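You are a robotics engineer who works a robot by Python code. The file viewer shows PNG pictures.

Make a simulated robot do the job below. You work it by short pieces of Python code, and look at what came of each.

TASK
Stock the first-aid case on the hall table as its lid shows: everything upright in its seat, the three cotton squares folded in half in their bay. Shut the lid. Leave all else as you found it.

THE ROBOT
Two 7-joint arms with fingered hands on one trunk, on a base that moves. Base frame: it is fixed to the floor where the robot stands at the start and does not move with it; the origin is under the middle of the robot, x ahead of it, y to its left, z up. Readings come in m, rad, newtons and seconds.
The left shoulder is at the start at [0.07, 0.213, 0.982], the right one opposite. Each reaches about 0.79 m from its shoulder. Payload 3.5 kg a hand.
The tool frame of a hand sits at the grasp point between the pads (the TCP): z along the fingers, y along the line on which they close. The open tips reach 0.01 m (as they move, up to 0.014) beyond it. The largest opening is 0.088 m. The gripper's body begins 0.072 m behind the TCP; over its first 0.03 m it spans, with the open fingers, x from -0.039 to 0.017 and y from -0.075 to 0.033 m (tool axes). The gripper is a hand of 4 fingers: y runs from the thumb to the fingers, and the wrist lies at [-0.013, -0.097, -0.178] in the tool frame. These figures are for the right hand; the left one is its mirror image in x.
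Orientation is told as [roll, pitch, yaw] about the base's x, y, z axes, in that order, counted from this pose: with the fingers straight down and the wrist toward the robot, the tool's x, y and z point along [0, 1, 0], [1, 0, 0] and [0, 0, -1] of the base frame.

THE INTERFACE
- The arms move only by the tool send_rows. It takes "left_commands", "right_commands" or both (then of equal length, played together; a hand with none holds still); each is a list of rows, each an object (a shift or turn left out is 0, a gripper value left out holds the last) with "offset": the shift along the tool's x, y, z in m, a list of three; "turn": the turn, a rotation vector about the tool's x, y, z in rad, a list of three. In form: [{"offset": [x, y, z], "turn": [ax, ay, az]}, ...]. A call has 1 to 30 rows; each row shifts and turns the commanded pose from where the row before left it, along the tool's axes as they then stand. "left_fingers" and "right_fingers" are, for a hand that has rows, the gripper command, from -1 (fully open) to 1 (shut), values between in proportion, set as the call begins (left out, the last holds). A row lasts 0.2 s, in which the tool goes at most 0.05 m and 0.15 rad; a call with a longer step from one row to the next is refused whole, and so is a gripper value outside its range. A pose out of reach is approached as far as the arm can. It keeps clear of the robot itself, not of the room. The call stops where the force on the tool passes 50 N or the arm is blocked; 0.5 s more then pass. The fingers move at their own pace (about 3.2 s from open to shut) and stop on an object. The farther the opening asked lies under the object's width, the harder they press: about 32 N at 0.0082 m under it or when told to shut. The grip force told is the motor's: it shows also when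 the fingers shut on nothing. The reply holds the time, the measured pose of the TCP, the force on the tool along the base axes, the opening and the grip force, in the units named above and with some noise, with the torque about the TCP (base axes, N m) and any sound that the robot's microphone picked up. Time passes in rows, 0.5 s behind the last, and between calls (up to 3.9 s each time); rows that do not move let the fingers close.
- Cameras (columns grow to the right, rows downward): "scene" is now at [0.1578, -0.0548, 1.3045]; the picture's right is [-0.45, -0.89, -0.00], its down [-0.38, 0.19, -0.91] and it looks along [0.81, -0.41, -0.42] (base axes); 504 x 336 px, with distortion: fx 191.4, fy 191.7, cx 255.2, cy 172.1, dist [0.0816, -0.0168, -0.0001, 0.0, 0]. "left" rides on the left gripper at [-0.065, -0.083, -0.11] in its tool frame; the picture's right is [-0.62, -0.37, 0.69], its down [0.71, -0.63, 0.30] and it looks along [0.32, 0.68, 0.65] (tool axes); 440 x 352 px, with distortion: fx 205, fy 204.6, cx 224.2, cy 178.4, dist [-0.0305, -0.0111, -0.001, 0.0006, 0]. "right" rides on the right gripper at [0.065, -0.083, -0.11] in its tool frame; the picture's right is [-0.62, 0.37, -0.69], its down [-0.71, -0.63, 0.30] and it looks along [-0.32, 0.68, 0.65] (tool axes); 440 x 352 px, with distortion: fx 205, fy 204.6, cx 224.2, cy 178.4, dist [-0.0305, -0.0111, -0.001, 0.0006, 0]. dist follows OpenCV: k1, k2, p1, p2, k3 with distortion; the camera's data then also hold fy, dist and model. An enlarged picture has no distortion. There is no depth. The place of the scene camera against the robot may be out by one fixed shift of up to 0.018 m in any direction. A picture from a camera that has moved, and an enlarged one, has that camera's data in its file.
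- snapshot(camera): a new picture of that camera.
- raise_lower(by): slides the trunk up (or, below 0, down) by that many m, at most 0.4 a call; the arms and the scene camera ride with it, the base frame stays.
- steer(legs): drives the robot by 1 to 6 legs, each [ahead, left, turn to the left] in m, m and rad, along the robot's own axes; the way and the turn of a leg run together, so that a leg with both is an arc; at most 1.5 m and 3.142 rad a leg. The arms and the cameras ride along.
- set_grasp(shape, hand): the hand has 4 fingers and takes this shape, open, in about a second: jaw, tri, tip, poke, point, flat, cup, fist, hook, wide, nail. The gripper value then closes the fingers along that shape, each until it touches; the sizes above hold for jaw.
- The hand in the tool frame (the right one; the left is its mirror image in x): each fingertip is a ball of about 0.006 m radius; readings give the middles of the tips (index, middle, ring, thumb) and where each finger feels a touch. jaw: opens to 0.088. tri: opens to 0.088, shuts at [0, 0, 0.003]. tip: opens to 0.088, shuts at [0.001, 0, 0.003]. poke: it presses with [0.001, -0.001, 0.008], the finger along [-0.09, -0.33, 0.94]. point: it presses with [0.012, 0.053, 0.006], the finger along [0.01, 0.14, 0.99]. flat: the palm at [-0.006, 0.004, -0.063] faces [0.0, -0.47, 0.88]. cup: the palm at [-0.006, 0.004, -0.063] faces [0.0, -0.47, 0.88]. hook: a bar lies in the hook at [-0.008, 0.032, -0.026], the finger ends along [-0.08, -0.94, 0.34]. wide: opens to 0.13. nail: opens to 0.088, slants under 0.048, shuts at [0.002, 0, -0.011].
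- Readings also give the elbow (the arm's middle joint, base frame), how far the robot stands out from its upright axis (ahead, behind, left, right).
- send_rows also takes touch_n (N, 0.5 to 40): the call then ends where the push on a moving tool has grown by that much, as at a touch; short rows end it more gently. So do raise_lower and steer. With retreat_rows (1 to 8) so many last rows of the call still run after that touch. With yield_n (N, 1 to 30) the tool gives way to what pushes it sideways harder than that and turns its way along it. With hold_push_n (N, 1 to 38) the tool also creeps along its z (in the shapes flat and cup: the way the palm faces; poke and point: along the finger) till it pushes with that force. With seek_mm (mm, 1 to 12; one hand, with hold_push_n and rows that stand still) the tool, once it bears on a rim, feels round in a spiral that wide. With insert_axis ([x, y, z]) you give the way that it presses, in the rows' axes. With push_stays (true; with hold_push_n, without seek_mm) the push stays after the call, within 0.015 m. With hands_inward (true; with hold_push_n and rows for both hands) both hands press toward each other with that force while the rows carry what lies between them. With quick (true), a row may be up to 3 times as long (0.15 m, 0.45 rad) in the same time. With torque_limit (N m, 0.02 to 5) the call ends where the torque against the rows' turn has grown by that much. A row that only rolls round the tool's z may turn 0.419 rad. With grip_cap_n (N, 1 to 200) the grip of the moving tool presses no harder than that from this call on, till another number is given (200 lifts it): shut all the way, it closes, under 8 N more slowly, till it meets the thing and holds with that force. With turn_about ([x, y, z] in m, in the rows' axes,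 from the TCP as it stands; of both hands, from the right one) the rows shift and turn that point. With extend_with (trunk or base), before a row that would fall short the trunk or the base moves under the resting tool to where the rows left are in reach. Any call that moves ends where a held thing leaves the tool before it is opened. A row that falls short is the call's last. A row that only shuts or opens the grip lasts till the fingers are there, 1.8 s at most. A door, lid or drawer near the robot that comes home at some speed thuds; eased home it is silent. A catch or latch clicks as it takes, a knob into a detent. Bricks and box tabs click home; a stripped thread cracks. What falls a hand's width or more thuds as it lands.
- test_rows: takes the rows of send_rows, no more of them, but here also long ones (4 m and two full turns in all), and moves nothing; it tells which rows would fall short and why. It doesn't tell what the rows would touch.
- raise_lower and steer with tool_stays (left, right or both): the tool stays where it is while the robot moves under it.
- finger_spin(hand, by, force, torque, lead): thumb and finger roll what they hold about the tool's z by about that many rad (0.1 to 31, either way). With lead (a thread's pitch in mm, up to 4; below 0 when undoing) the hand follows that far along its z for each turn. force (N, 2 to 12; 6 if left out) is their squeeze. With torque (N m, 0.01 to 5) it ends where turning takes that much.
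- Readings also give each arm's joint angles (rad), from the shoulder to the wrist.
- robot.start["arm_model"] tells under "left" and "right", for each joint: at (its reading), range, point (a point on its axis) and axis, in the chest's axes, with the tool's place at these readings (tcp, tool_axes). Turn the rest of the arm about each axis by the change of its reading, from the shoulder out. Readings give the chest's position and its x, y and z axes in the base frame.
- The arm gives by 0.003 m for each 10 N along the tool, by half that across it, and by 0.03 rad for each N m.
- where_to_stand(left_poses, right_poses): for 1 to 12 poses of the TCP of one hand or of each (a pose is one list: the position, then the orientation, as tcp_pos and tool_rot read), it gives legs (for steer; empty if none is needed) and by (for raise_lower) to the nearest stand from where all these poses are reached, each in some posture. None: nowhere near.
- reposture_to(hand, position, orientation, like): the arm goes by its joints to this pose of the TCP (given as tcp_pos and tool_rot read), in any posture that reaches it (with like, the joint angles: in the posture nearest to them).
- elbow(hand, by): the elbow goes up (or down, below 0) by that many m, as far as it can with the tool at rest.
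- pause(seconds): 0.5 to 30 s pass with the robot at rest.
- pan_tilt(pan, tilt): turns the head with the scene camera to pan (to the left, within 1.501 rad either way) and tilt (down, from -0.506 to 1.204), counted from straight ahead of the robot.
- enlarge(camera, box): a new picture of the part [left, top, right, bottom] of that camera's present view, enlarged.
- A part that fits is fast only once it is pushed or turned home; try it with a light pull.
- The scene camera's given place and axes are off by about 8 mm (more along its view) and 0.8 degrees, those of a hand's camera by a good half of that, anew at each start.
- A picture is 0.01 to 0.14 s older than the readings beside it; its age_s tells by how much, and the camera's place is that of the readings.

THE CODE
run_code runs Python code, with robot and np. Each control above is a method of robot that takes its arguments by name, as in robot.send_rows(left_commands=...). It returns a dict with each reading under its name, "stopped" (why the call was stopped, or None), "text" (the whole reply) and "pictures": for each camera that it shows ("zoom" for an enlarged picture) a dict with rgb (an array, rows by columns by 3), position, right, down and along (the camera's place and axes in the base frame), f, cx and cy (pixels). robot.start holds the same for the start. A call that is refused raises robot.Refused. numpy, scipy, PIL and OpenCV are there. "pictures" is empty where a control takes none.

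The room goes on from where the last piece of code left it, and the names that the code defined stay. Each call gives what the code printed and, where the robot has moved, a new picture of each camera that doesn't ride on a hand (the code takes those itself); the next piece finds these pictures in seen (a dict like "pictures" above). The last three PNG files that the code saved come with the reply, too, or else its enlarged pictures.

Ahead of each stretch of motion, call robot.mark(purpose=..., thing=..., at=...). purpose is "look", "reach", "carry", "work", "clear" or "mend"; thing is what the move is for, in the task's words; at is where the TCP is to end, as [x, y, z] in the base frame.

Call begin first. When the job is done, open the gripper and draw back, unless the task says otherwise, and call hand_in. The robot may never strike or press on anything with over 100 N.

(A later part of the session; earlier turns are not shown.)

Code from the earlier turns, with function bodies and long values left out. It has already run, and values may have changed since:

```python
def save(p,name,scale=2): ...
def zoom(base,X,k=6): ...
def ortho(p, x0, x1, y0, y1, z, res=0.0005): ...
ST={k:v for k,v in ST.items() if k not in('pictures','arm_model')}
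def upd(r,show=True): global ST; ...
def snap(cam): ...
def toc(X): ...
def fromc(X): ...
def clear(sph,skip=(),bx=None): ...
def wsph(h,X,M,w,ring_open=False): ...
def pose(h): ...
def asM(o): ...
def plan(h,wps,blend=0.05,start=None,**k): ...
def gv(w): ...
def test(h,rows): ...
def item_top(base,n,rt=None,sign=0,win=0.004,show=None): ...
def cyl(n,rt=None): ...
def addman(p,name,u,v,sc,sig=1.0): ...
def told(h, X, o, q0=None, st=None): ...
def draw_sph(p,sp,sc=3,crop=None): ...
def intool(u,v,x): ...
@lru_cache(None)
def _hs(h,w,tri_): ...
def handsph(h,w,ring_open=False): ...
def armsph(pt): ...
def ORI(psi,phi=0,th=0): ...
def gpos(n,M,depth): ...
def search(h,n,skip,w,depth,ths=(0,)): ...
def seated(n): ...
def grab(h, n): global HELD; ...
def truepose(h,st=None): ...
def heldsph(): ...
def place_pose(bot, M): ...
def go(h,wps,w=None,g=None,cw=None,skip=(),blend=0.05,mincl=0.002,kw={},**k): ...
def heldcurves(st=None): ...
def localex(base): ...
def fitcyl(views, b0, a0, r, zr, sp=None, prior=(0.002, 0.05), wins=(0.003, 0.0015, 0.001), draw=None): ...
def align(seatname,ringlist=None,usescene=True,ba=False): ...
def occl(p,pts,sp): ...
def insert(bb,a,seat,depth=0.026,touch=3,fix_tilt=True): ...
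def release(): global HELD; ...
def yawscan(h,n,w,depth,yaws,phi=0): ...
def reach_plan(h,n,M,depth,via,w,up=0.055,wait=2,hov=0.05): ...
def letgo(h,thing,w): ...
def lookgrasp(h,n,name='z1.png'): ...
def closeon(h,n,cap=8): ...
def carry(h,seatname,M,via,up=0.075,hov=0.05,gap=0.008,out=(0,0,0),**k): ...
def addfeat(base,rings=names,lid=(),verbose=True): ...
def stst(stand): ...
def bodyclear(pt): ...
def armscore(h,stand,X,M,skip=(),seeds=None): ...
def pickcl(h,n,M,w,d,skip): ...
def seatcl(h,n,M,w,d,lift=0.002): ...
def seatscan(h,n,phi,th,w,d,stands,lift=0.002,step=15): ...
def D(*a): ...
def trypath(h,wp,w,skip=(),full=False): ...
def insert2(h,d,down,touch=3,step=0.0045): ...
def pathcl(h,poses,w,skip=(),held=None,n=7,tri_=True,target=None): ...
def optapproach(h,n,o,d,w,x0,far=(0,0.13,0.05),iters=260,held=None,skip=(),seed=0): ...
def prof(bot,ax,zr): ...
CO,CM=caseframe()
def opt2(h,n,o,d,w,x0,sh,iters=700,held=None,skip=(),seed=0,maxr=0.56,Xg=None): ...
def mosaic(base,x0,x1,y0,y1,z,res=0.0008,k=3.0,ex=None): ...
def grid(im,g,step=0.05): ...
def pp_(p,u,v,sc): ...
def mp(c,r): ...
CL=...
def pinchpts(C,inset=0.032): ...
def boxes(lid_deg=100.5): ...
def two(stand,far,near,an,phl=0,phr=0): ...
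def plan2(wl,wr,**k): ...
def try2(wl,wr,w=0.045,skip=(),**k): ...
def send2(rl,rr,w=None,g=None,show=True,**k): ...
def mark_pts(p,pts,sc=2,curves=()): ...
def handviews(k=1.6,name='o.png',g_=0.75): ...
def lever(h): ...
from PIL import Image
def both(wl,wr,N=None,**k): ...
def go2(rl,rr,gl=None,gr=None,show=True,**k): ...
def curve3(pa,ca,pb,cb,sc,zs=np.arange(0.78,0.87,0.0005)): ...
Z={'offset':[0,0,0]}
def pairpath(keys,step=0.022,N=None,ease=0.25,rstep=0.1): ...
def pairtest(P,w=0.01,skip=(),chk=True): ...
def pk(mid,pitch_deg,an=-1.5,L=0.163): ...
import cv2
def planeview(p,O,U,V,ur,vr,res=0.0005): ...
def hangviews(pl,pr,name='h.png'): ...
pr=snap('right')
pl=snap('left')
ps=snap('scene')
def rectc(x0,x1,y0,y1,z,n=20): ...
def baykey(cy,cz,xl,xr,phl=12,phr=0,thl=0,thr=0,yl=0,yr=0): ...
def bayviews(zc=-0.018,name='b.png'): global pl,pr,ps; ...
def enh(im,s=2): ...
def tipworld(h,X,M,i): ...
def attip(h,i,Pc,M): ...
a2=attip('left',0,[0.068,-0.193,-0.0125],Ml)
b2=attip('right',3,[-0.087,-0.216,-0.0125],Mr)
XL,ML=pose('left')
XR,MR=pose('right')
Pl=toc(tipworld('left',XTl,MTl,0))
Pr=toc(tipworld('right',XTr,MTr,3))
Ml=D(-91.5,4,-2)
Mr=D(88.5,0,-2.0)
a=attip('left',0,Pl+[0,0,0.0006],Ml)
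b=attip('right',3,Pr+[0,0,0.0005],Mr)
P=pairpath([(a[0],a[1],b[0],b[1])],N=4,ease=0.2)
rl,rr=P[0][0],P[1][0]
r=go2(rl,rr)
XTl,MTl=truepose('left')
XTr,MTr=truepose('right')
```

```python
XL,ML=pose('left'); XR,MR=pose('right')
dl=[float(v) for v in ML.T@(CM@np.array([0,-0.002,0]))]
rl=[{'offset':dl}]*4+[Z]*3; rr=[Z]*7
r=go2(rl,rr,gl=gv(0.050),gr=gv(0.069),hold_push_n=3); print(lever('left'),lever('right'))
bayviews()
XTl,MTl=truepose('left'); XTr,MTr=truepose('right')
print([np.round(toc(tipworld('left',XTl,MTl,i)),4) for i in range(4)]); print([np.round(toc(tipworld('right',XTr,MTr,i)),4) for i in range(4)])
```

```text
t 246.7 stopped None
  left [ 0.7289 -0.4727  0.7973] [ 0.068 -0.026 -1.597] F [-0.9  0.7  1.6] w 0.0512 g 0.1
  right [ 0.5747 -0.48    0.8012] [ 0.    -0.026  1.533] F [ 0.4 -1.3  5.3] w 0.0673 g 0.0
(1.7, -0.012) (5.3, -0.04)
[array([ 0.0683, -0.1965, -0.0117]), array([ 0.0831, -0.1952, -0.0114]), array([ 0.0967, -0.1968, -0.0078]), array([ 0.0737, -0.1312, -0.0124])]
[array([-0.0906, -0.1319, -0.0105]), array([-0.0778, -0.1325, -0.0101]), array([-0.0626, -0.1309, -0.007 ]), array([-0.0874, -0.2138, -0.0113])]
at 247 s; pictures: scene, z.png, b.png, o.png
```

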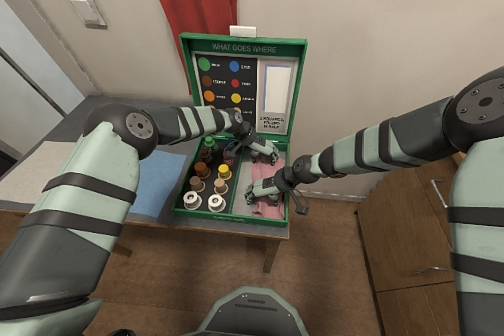

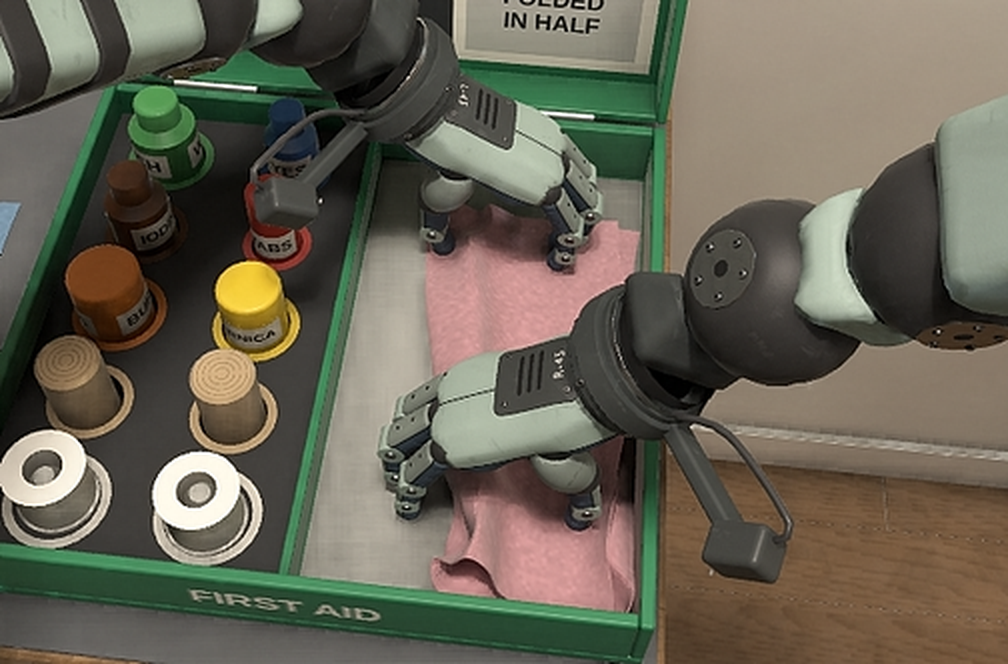

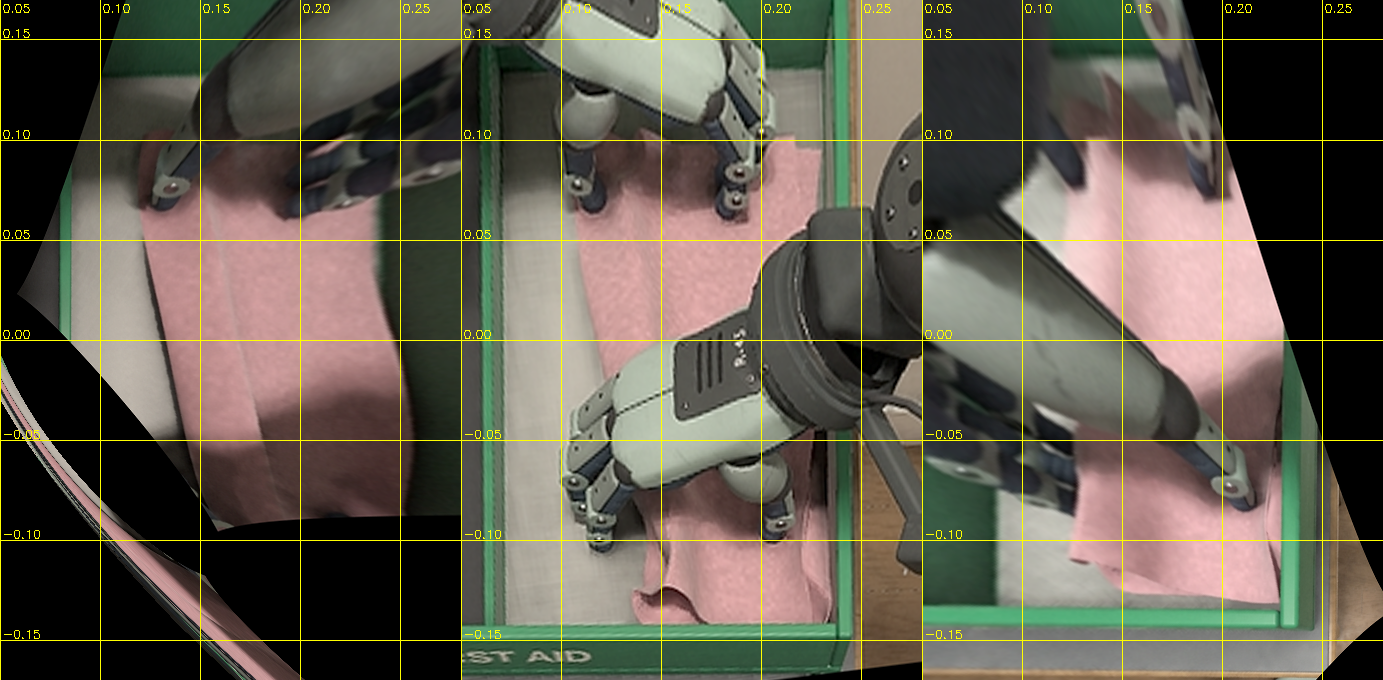

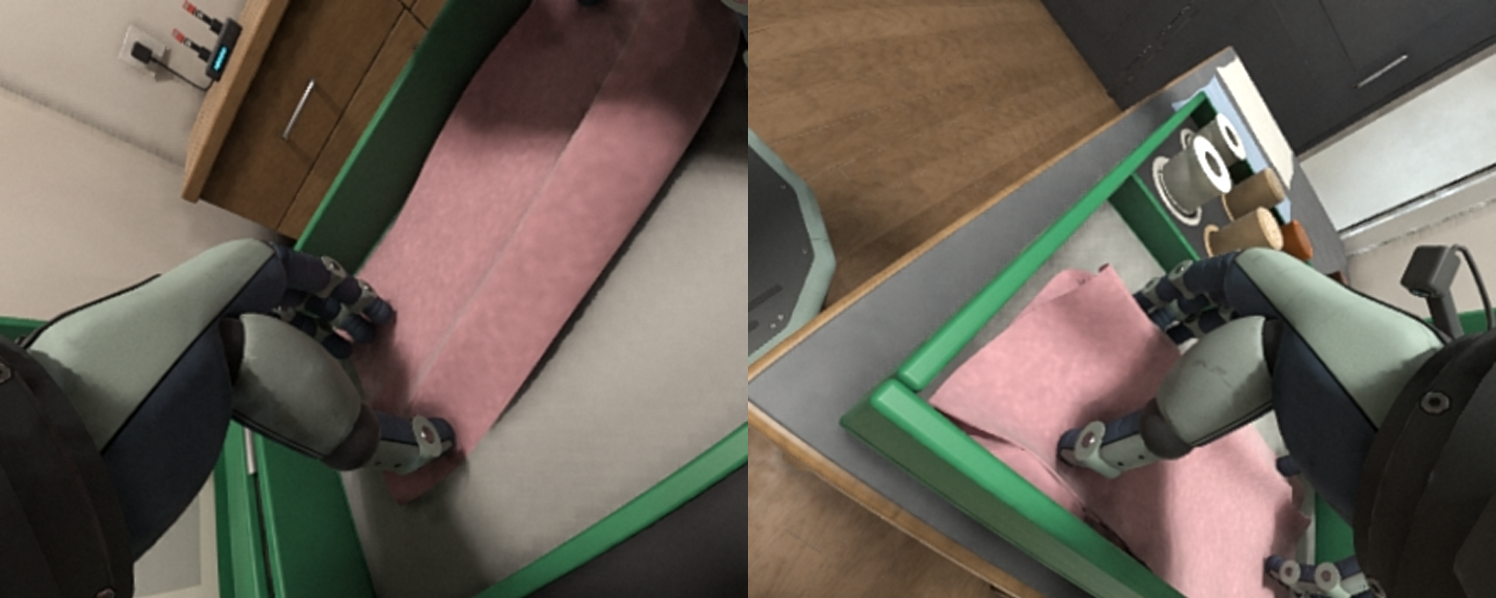

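```python
z2=zoom(ps,fromc([-0.10,-0.18,-0.012]),7)
Image.fromarray(np.hstack([cv2.resize(z2['rgb'],None,fx=1.6,fy=1.6,interpolation=cv2.INTER_CUBIC),enh(z2['rgb'],1.6)])).save('z2.png')
z1=robot.enlarge(camera='right',box=[95,135,265,315])['pictures']['zoom']
Image.fromarray(np.hstack([cv2.resize(z1['rgb'],None,fx=1.8,fy=1.8,interpolation=cv2.INTER_CUBIC),enh(z1['rgb'],1.8)])).save('z1.png')
z3=zoom(ps,fromc([0.06,-0.18,-0.012]),7)
Image.fromarray(np.hstack([cv2.resize(z3['rgb'],None,fx=1.6,fy=1.6,interpolation=cv2.INTER_CUBIC),enh(z3['rgb'],1.6)])).save('z3.png')
```

```text
at 247 s; pictures: z2.png, z1.png, z3.png
```

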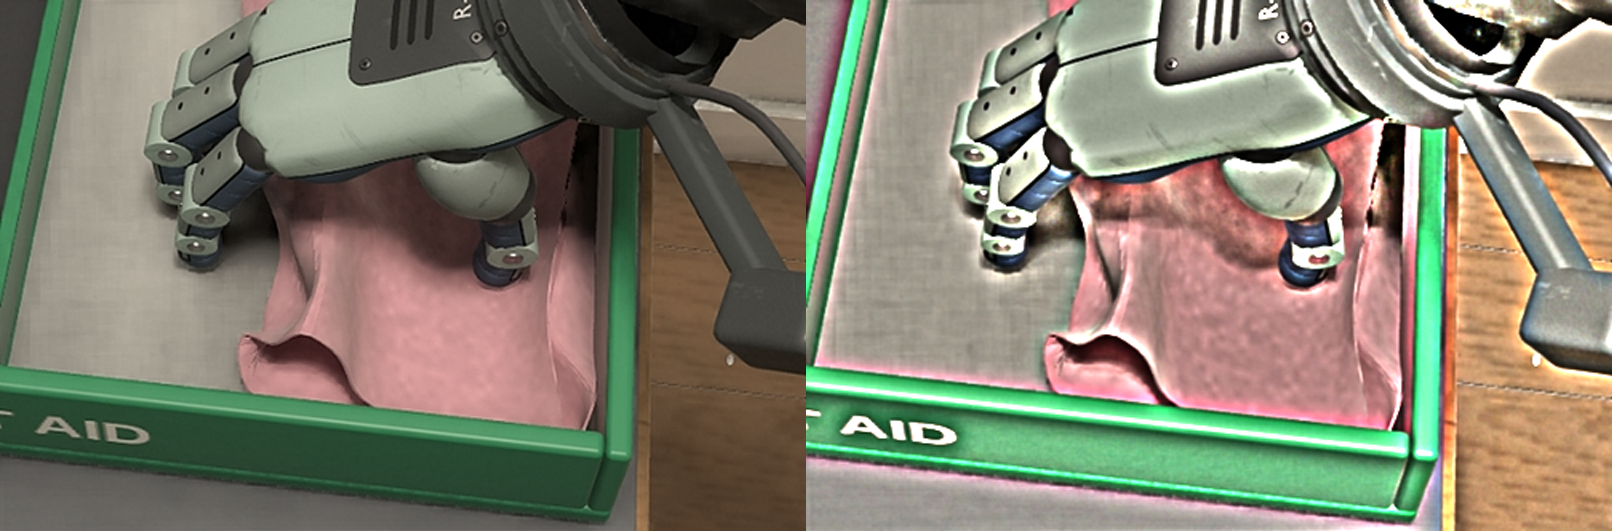

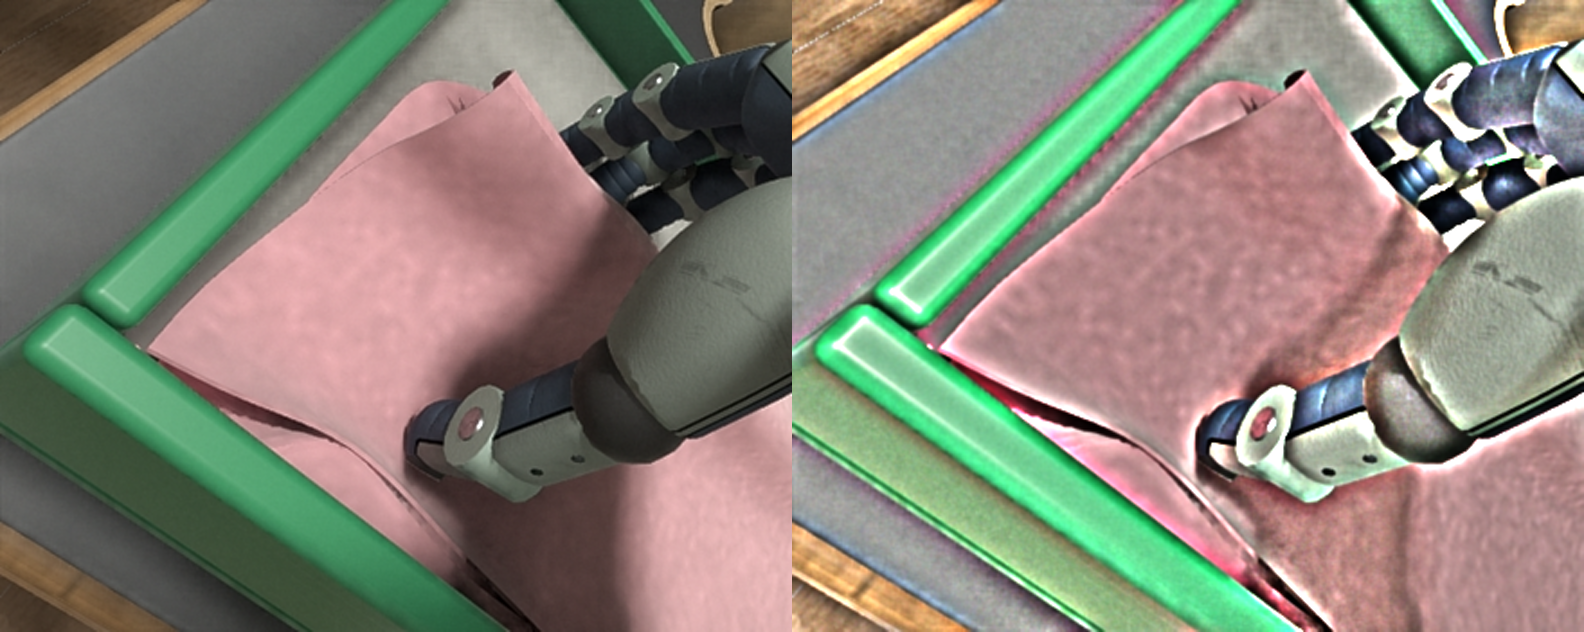

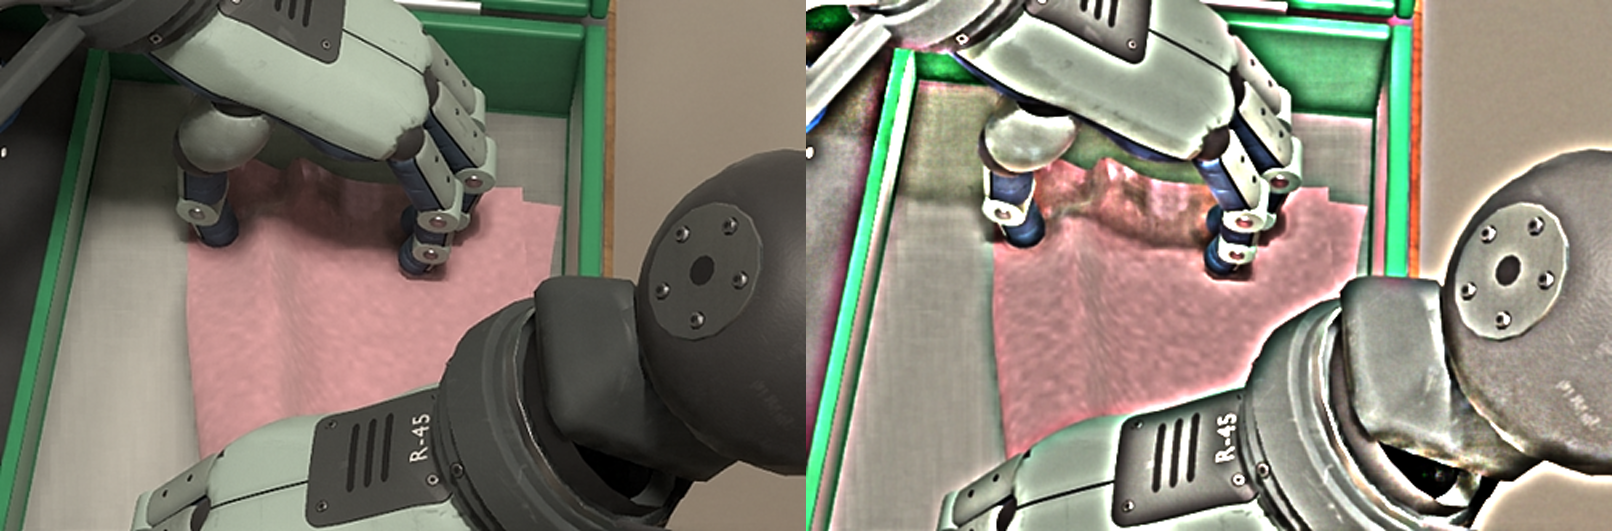

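```python
XR,MR=pose('right')
Mr=D(88.5,0,-3.5); Pr=toc(tipworld('right',*truepose('right'),3))
b=attip('right',3,Pr+[0.002,0.029,0.0],Mr)
rr=plan('right',[(b[0],b[1])],N=6)[0]
robot.mark(purpose='mend',thing='pink cotton square',at=[float(v) for v in b[0]])
r=go2(None,rr); print(lever('right'))
bayviews()
def tips(h):
    X,M=truepose(h); return [np.round(toc(tipworld(h,X,M,i)),4) for i in range(4)]
print(tips('right'))
```

```text
t 248.4 stopped None
  left [ 0.7291 -0.4733  0.7978] [ 0.068 -0.028 -1.599] F [-0.4  0.6  1.4] w 0.0499 g 0.0
  right [ 0.578  -0.4515  0.8028] [-0.002 -0.049  1.534] F [-0.2 -1.9  6.1] w 0.0679 g 0.1
(6.2, -0.033)
[array([-0.0885, -0.1033, -0.0081]), array([-0.0757, -0.1039, -0.0077]), array([-0.0605, -0.1023, -0.0045]), array([-0.084 , -0.1844, -0.0103])]
at 248 s; pictures: scene, z.png, b.png, o.png
```

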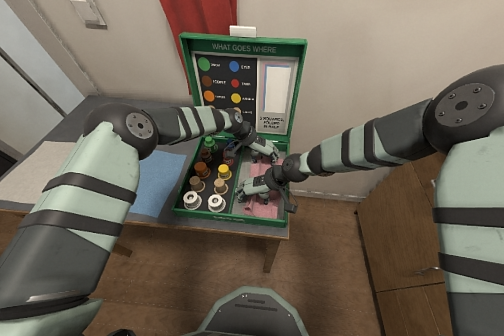

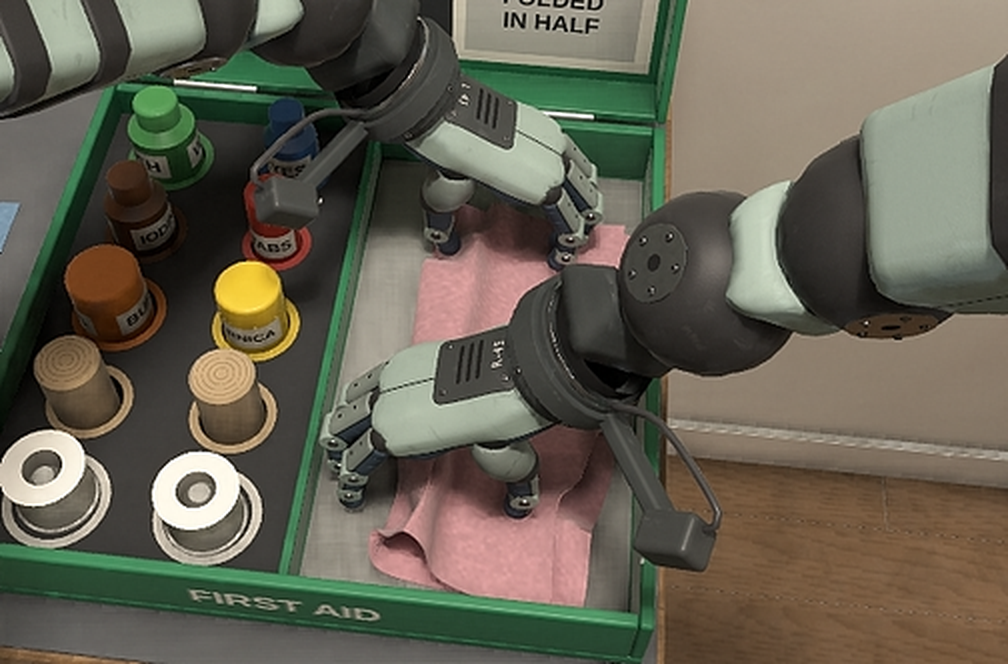

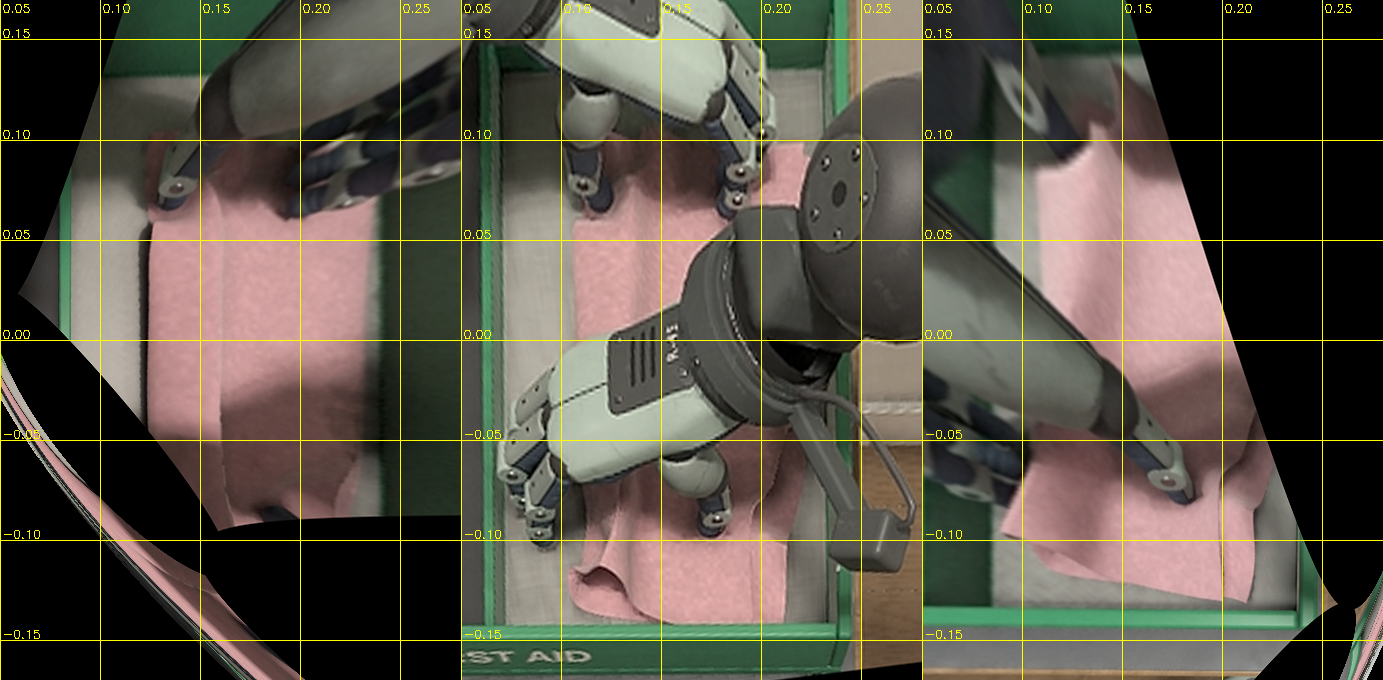

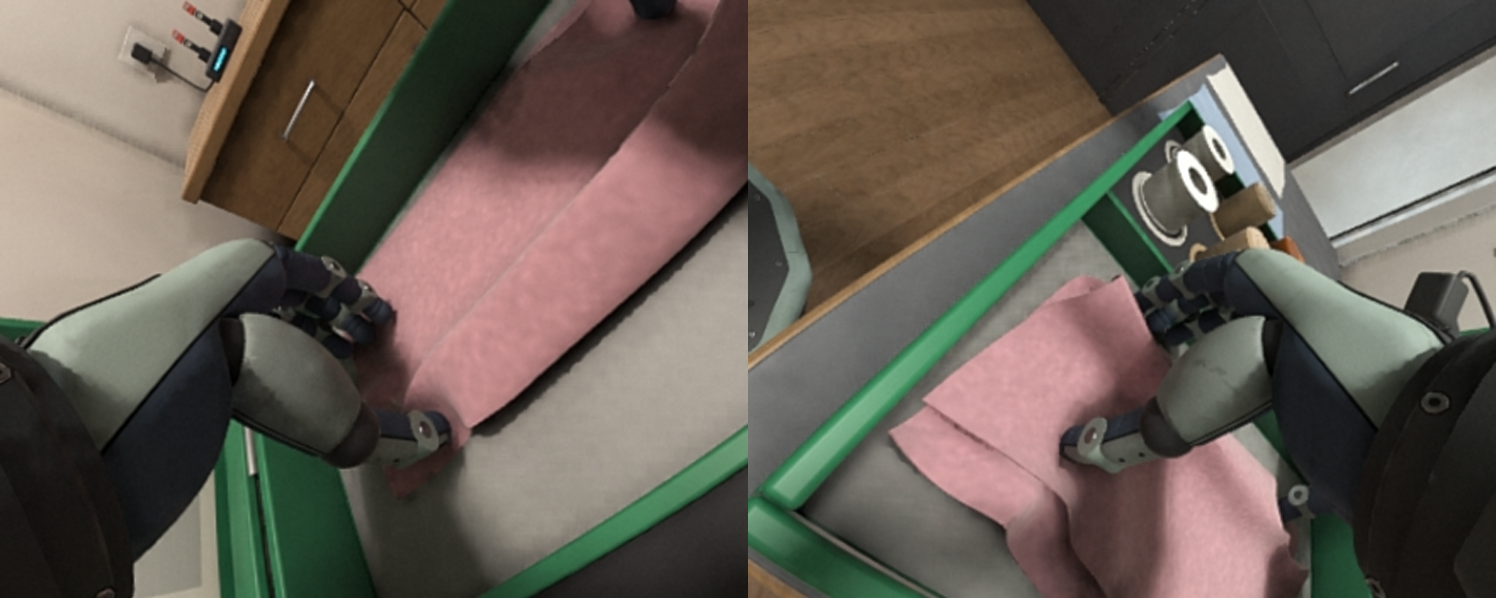

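```python
im,g=mosaic(snap('scene'),0.46,0.82,-0.23,0.42,0.781,0.0006,4)
r_=grid(im,g); (r_ if hasattr(r_,'save') else Image.fromarray(r_)).save('g.png')
far,near,an=pinchpts(CL['blue'],0.03); print(far,near,an)
for stand in [(0.143,-0.10,0,0.1),(0.143,-0.14,0,0.1),(0.143,-0.06,0,0.1),(0.143,-0.18,0,0.1)]:
    print(stand,[two(stand,[far[0],far[1],z],[near[0],near[1],z],an,4,0) for z in (0.79,0.9,0.98)])
```

```text
[ 0.7318 -0.0517  0.779 ] [ 0.5404 -0.0414  0.779 ] -3.0737900646942085
(0.143, -0.1, 0, 0.1) [(0.48, 0.32), (0.53, 0.36), (0.56, 0.31)]
(0.143, -0.14, 0, 0.1) [(0.55, 0.26), (0.6, 0.31), (0.62, 0.33)]
(0.143, -0.06, 0, 0.1) [(0.41, 0.36), (0.46, 0.4), (0.48, 0.26)]
(0.143, -0.18, 0, 0.1) [(0.62, 0.2), (0.66, 0.25), (0.69, 0.28)]
at 248 s; pictures: g.png
```

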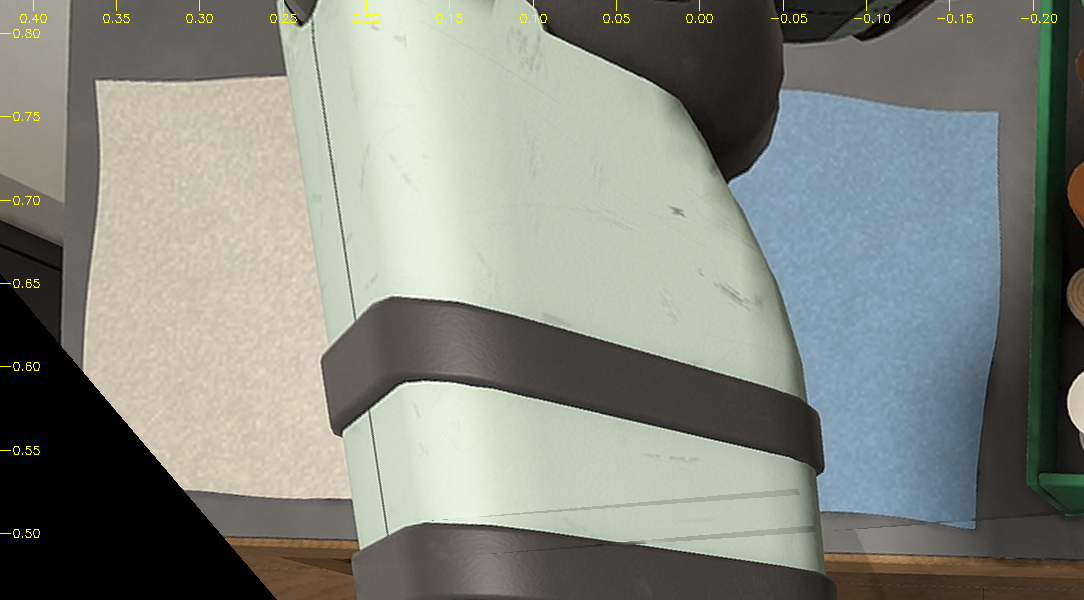

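```python
XL,ML=pose('left'); XR,MR=pose('right')
dy=0.382
Ml=D(-93,4,-1.5); Mr=D(87,0,-1.5)
a=told('left',[0.734,-0.052-dy,0.905],Ml); b=told('right',[0.544,-0.042-dy,0.905],Mr)
keys=[(XL+[0,0.001,0.035],ML,XR+[0,-0.001,0.035],MR),(a[0],a[1],b[0],b[1])]
P=pairpath(keys,step=0.022); rl,rr=pairtest(P,w=0.07)
robot.mark(purpose='clear',thing='pink cotton square',at=[float(v) for v in b[0]])
r=go2(rl,rr,gl=gv(0.07),gr=gv(0.07))
bayviews()
```

```text
rows 7 spacing [0.1527 0.1525 0.1588 0.1803 0.1845] max step 0.022
['every row is in reach']
7 rows; ik err 0.0 q [ 2.02  0.19  0.54  1.12 -0.17 -0.9  -1.44] elbow [ 0.49 -0.22  1.19] [('floor', 7, 0), ('table', 15, 0), ('cR', 29, 0), ('foam', 34, 0), ('cB', 45, 0), ('lidB', 51, 0)]
7 rows; ik err 0.0 q [ 2.34  0.17  0.71  1.95 -0.01 -0.28 -1.16] elbow [ 0.44 -0.72  1.27] [('floor', 11, 0), ('foam', 18, 0), ('table', 19, 0), ('tape2', 46, 0), ('cR', 47, 0), ('crepe2', 48, 0)]
t 251.0 stopped None
  left [ 0.7321 -0.4336  0.9014] [ 0.065 -0.029 -1.625] F [-0.4  0.5 -0.4] w 0.0679 g 0.0
  right [ 0.5479 -0.4268  0.9048] [-0.004 -0.038  1.508] F [ 0.4 -0.5 -0.1] w 0.0728 g 0.1
at 251 s; pictures: scene, z.png, b.png, o.png
```

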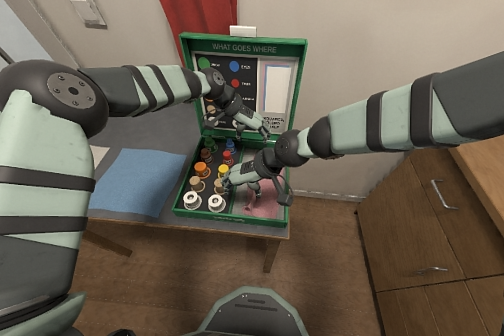

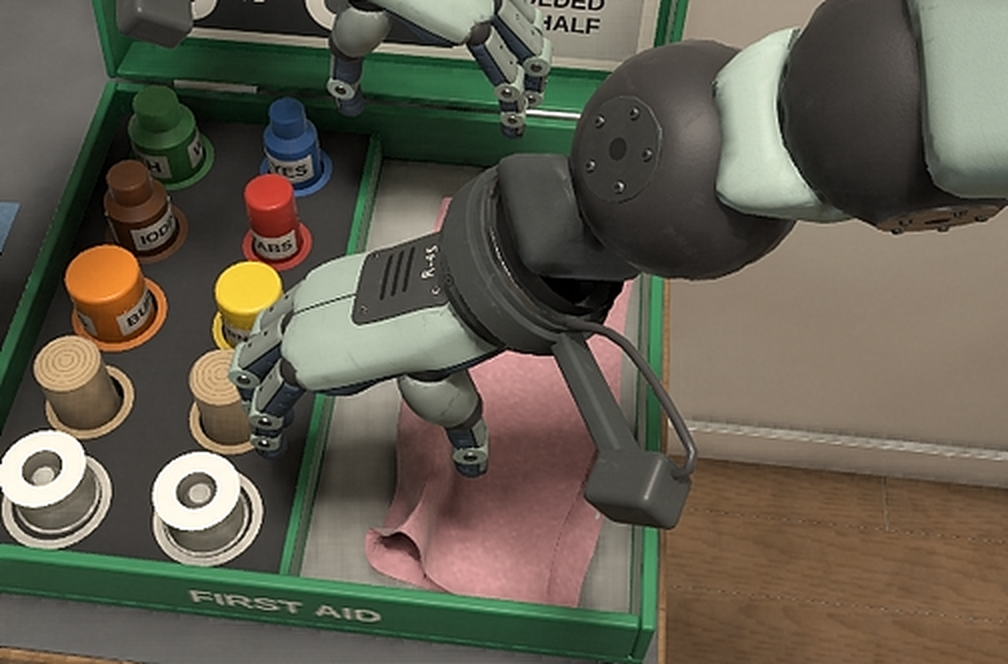

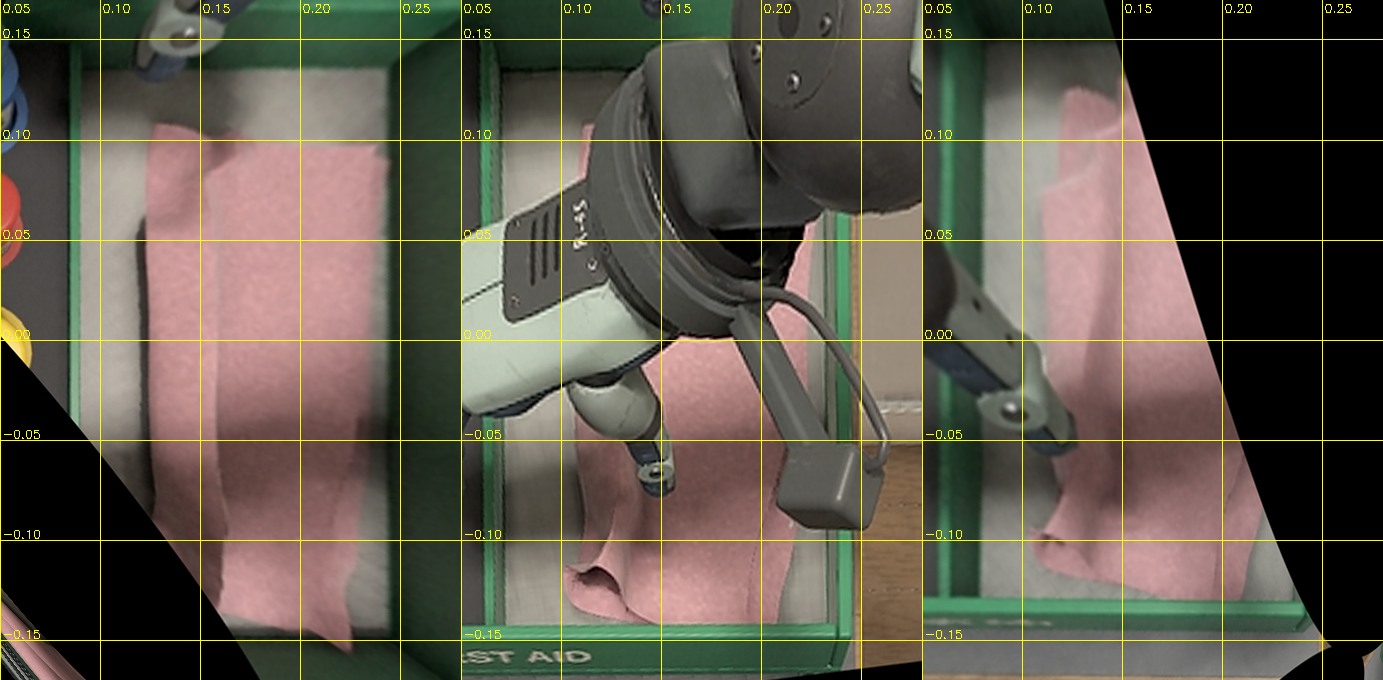

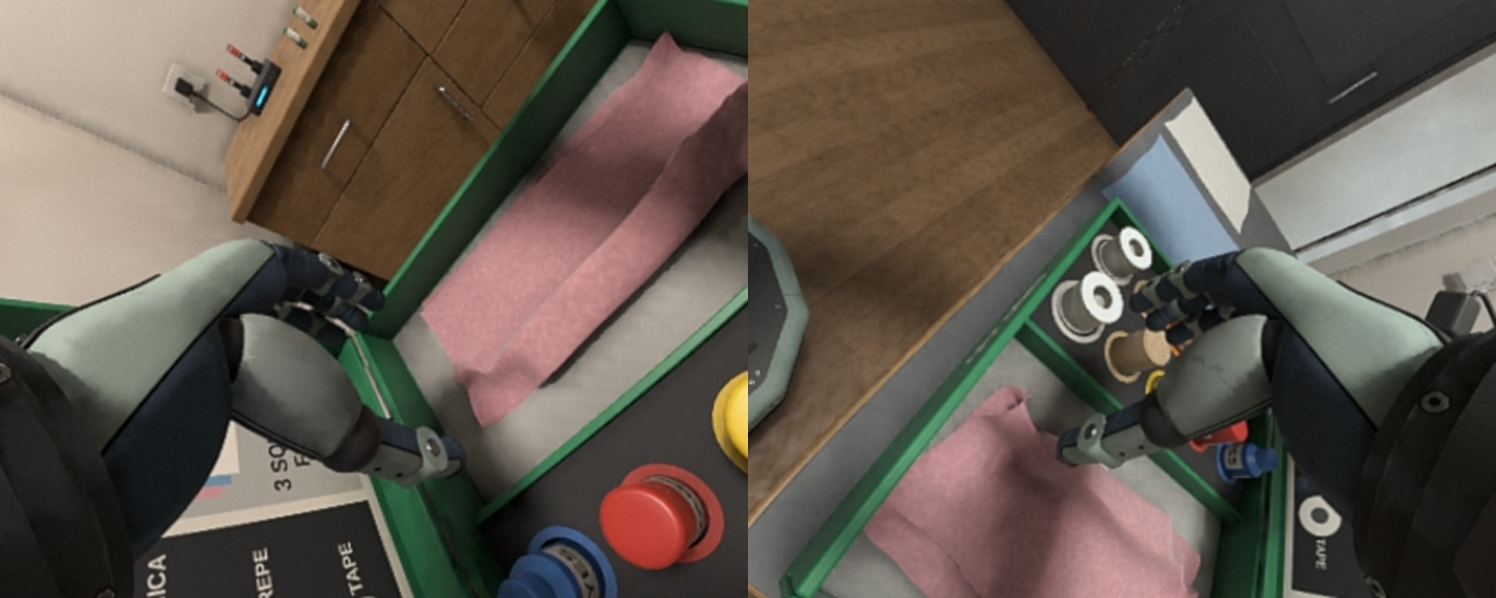

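```python
robot.mark(purpose='reach',thing='blue cotton square',at=[0.545,-0.042,0.79])
r=robot.steer(legs=[[0,0.382,0]]); upd(r,False)
print(r['stopped'],r['robot x, y, heading'],truepose('left')[0],truepose('right')[0])
def tableviews(x0,x1,y0,y1,z=0.781,res=0.0006,name='t.png'):
    global pr,pl,ps
    pr=snap('right'); pl=snap('left'); ps=snap('scene')
    im,g=mosaic(ps,x0,x1,y0,y1,z,res,4)
    ims=[np.array(grid(i_,g)) for i_ in (ortho(pl,x0,x1,y0,y1,z,res),im,ortho(pr,x0,x1,y0,y1,z,res))]
    Image.fromarray(np.hstack(ims)).save(name)
    Image.fromarray(np.hstack([cv2.resize(p['rgb'],None,fx=1.7,fy=1.7,interpolation=cv2.INTER_CUBIC) for p in (pl,pr)])).save('o.png')
tableviews(0.47,0.80,-0.21,0.11)
z=zoom(ps,fromc([0,-0.16,-0.015]),5); save(z,'z.png',2)
```

```text
None [0.1411, -0.0993, -0.003] [ 0.7338 -0.0486  0.9036] [ 0.5443 -0.0388  0.9032]
at 253 s; pictures: scene, t.png, o.png, z.png
```

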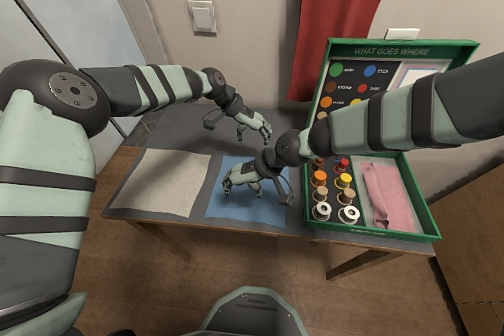

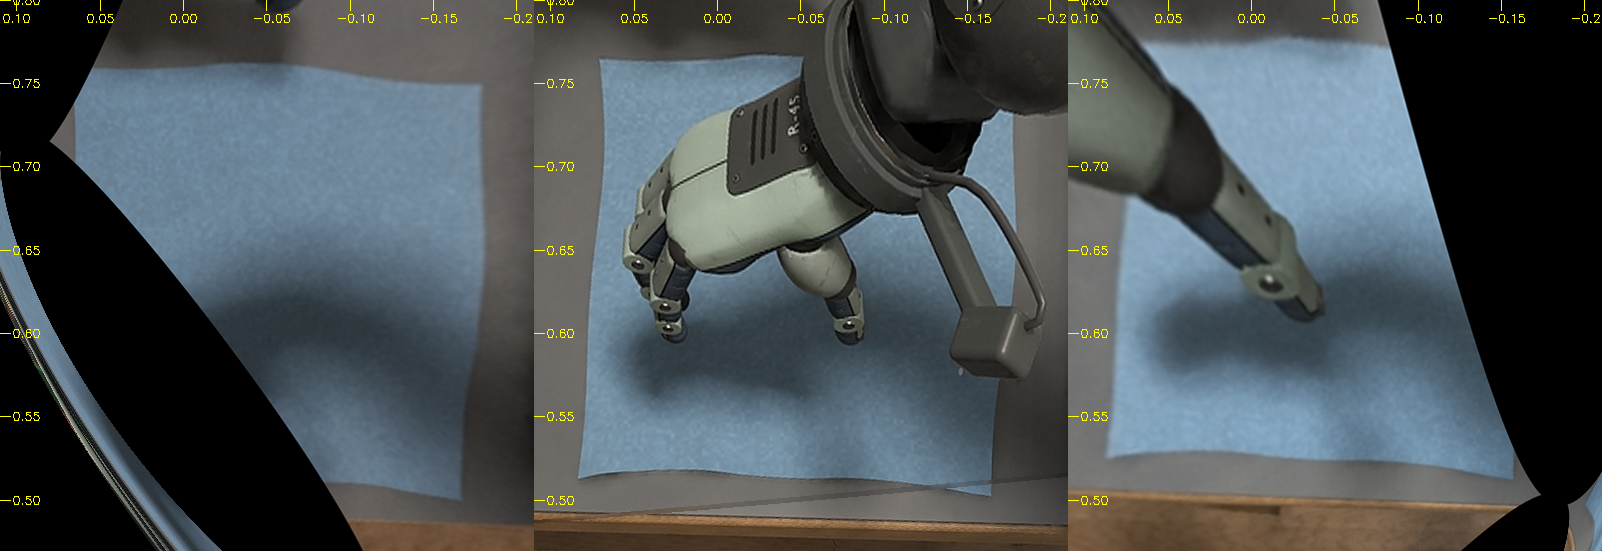

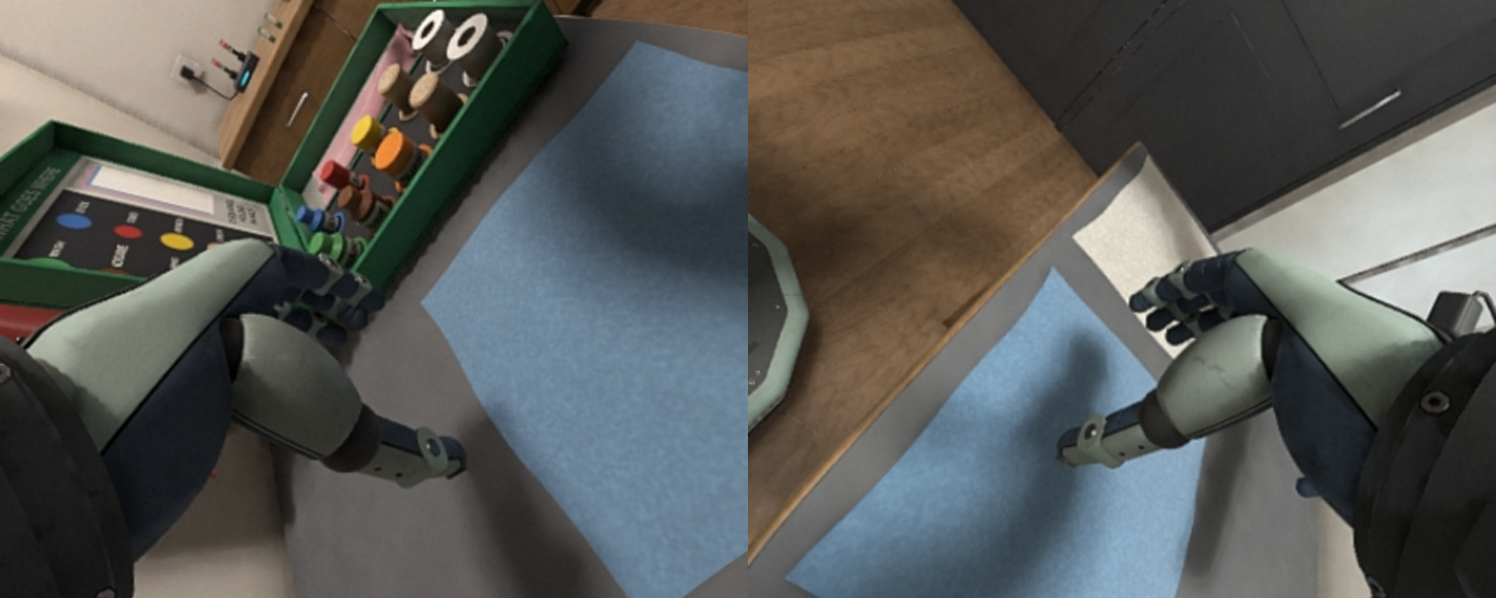

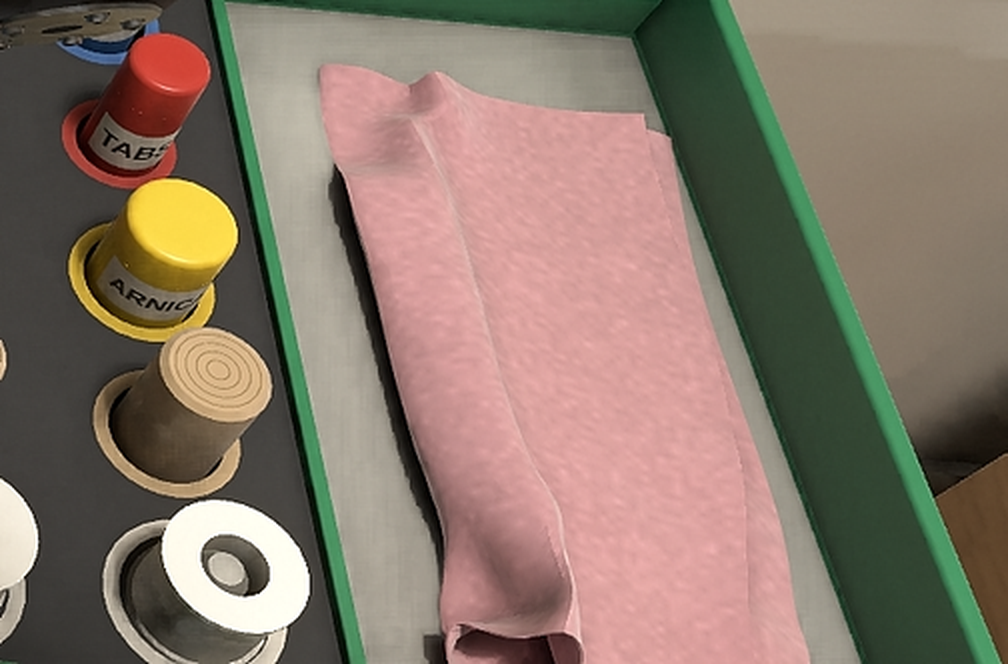

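```python
Ml=D(-94,4,-1.2); Mr=D(86,0,-2.0)
a=told('left',[0.731,-0.056,0.7925],Ml); b=told('right',[0.549,-0.0405,0.7955],Mr)
P=pairpath([(a[0],a[1],b[0],b[1])],step=0.022); rl,rr=pairtest(P,w=0.07)
robot.mark(purpose='reach',thing='blue cotton square',at=[float(v) for v in b[0]])
r=go2(rl,rr)
r=go2([Z]*5,[Z]*5,hold_push_n=6)
print(lever('left'),lever('right'))
for h in ('left','right'):
    X,M=truepose(h); print(h,np.round(X,4),[np.round(tipworld(h,X,M,i),4) for i in range(4)])
tableviews(0.47,0.80,-0.21,0.11)
```

```text
rows 7 spacing [0.1836 0.1823 0.1793 0.1766 0.1761] max step 0.021
['every row is in reach']
7 rows; ik err 0.0 q [ 1.79  0.13  0.48  1.02 -0.23 -0.78 -1.51] elbow [0.51 0.15 1.12] [('table', 1, 6), ('cL', 118, 6), ('foam', 124, 6), ('cB', 142, 6), ('lidB', 147, 5), ('lidL', 147, 5)]
7 rows; ik err 0.0 q [ 2.04  0.12  0.62  1.88 -0.06 -0.08 -1.33] elbow [ 0.49 -0.32  1.2 ] [('table', 6, 6), ('cF', 105, 6), ('cL', 105, 6), ('foam', 124, 6), ('tape1', 125, 6), ('crepe1', 128, 6)]
t 255.2 stopped None
  left [ 0.729  -0.058   0.7903] [ 0.066 -0.017 -1.643] F [-0.4  0.2 -0.6] w 0.0679 g 0.0
  right [ 0.553  -0.0465  0.7957] [-0.002 -0.035  1.493] F [ 0.1 -0.5  0.5] w 0.0728 g 0.1
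t 256.7 stopped None
  left [ 0.7297 -0.0588  0.7861] [ 0.07  -0.01  -1.642] F [-1.6  0.6  6.5] w 0.0713 g 0.1
  right [ 0.5536 -0.0465  0.7913] [-0.003 -0.029  1.492] F [-0.1 -1.7  4.9] w 0.0676 g 0.0
(6.6, -0.022) (4.9, -0.036)
left [ 0.7315 -0.0588  0.7883] [array([ 0.7242, -0.0991,  0.7847]), array([ 0.7378, -0.0998,  0.786 ]), array([ 0.7516, -0.1013,  0.7908]), array([ 0.7335, -0.0167,  0.7848])]
right [ 0.549  -0.0431  0.7909] [array([ 0.5472, -0.0025,  0.7885]), array([ 0.56  , -0.0039,  0.7888]), array([ 0.5752, -0.0034,  0.792 ]), array([ 0.5456, -0.0849,  0.7873])]
at 257 s; pictures: scene, t.png, o.png
```

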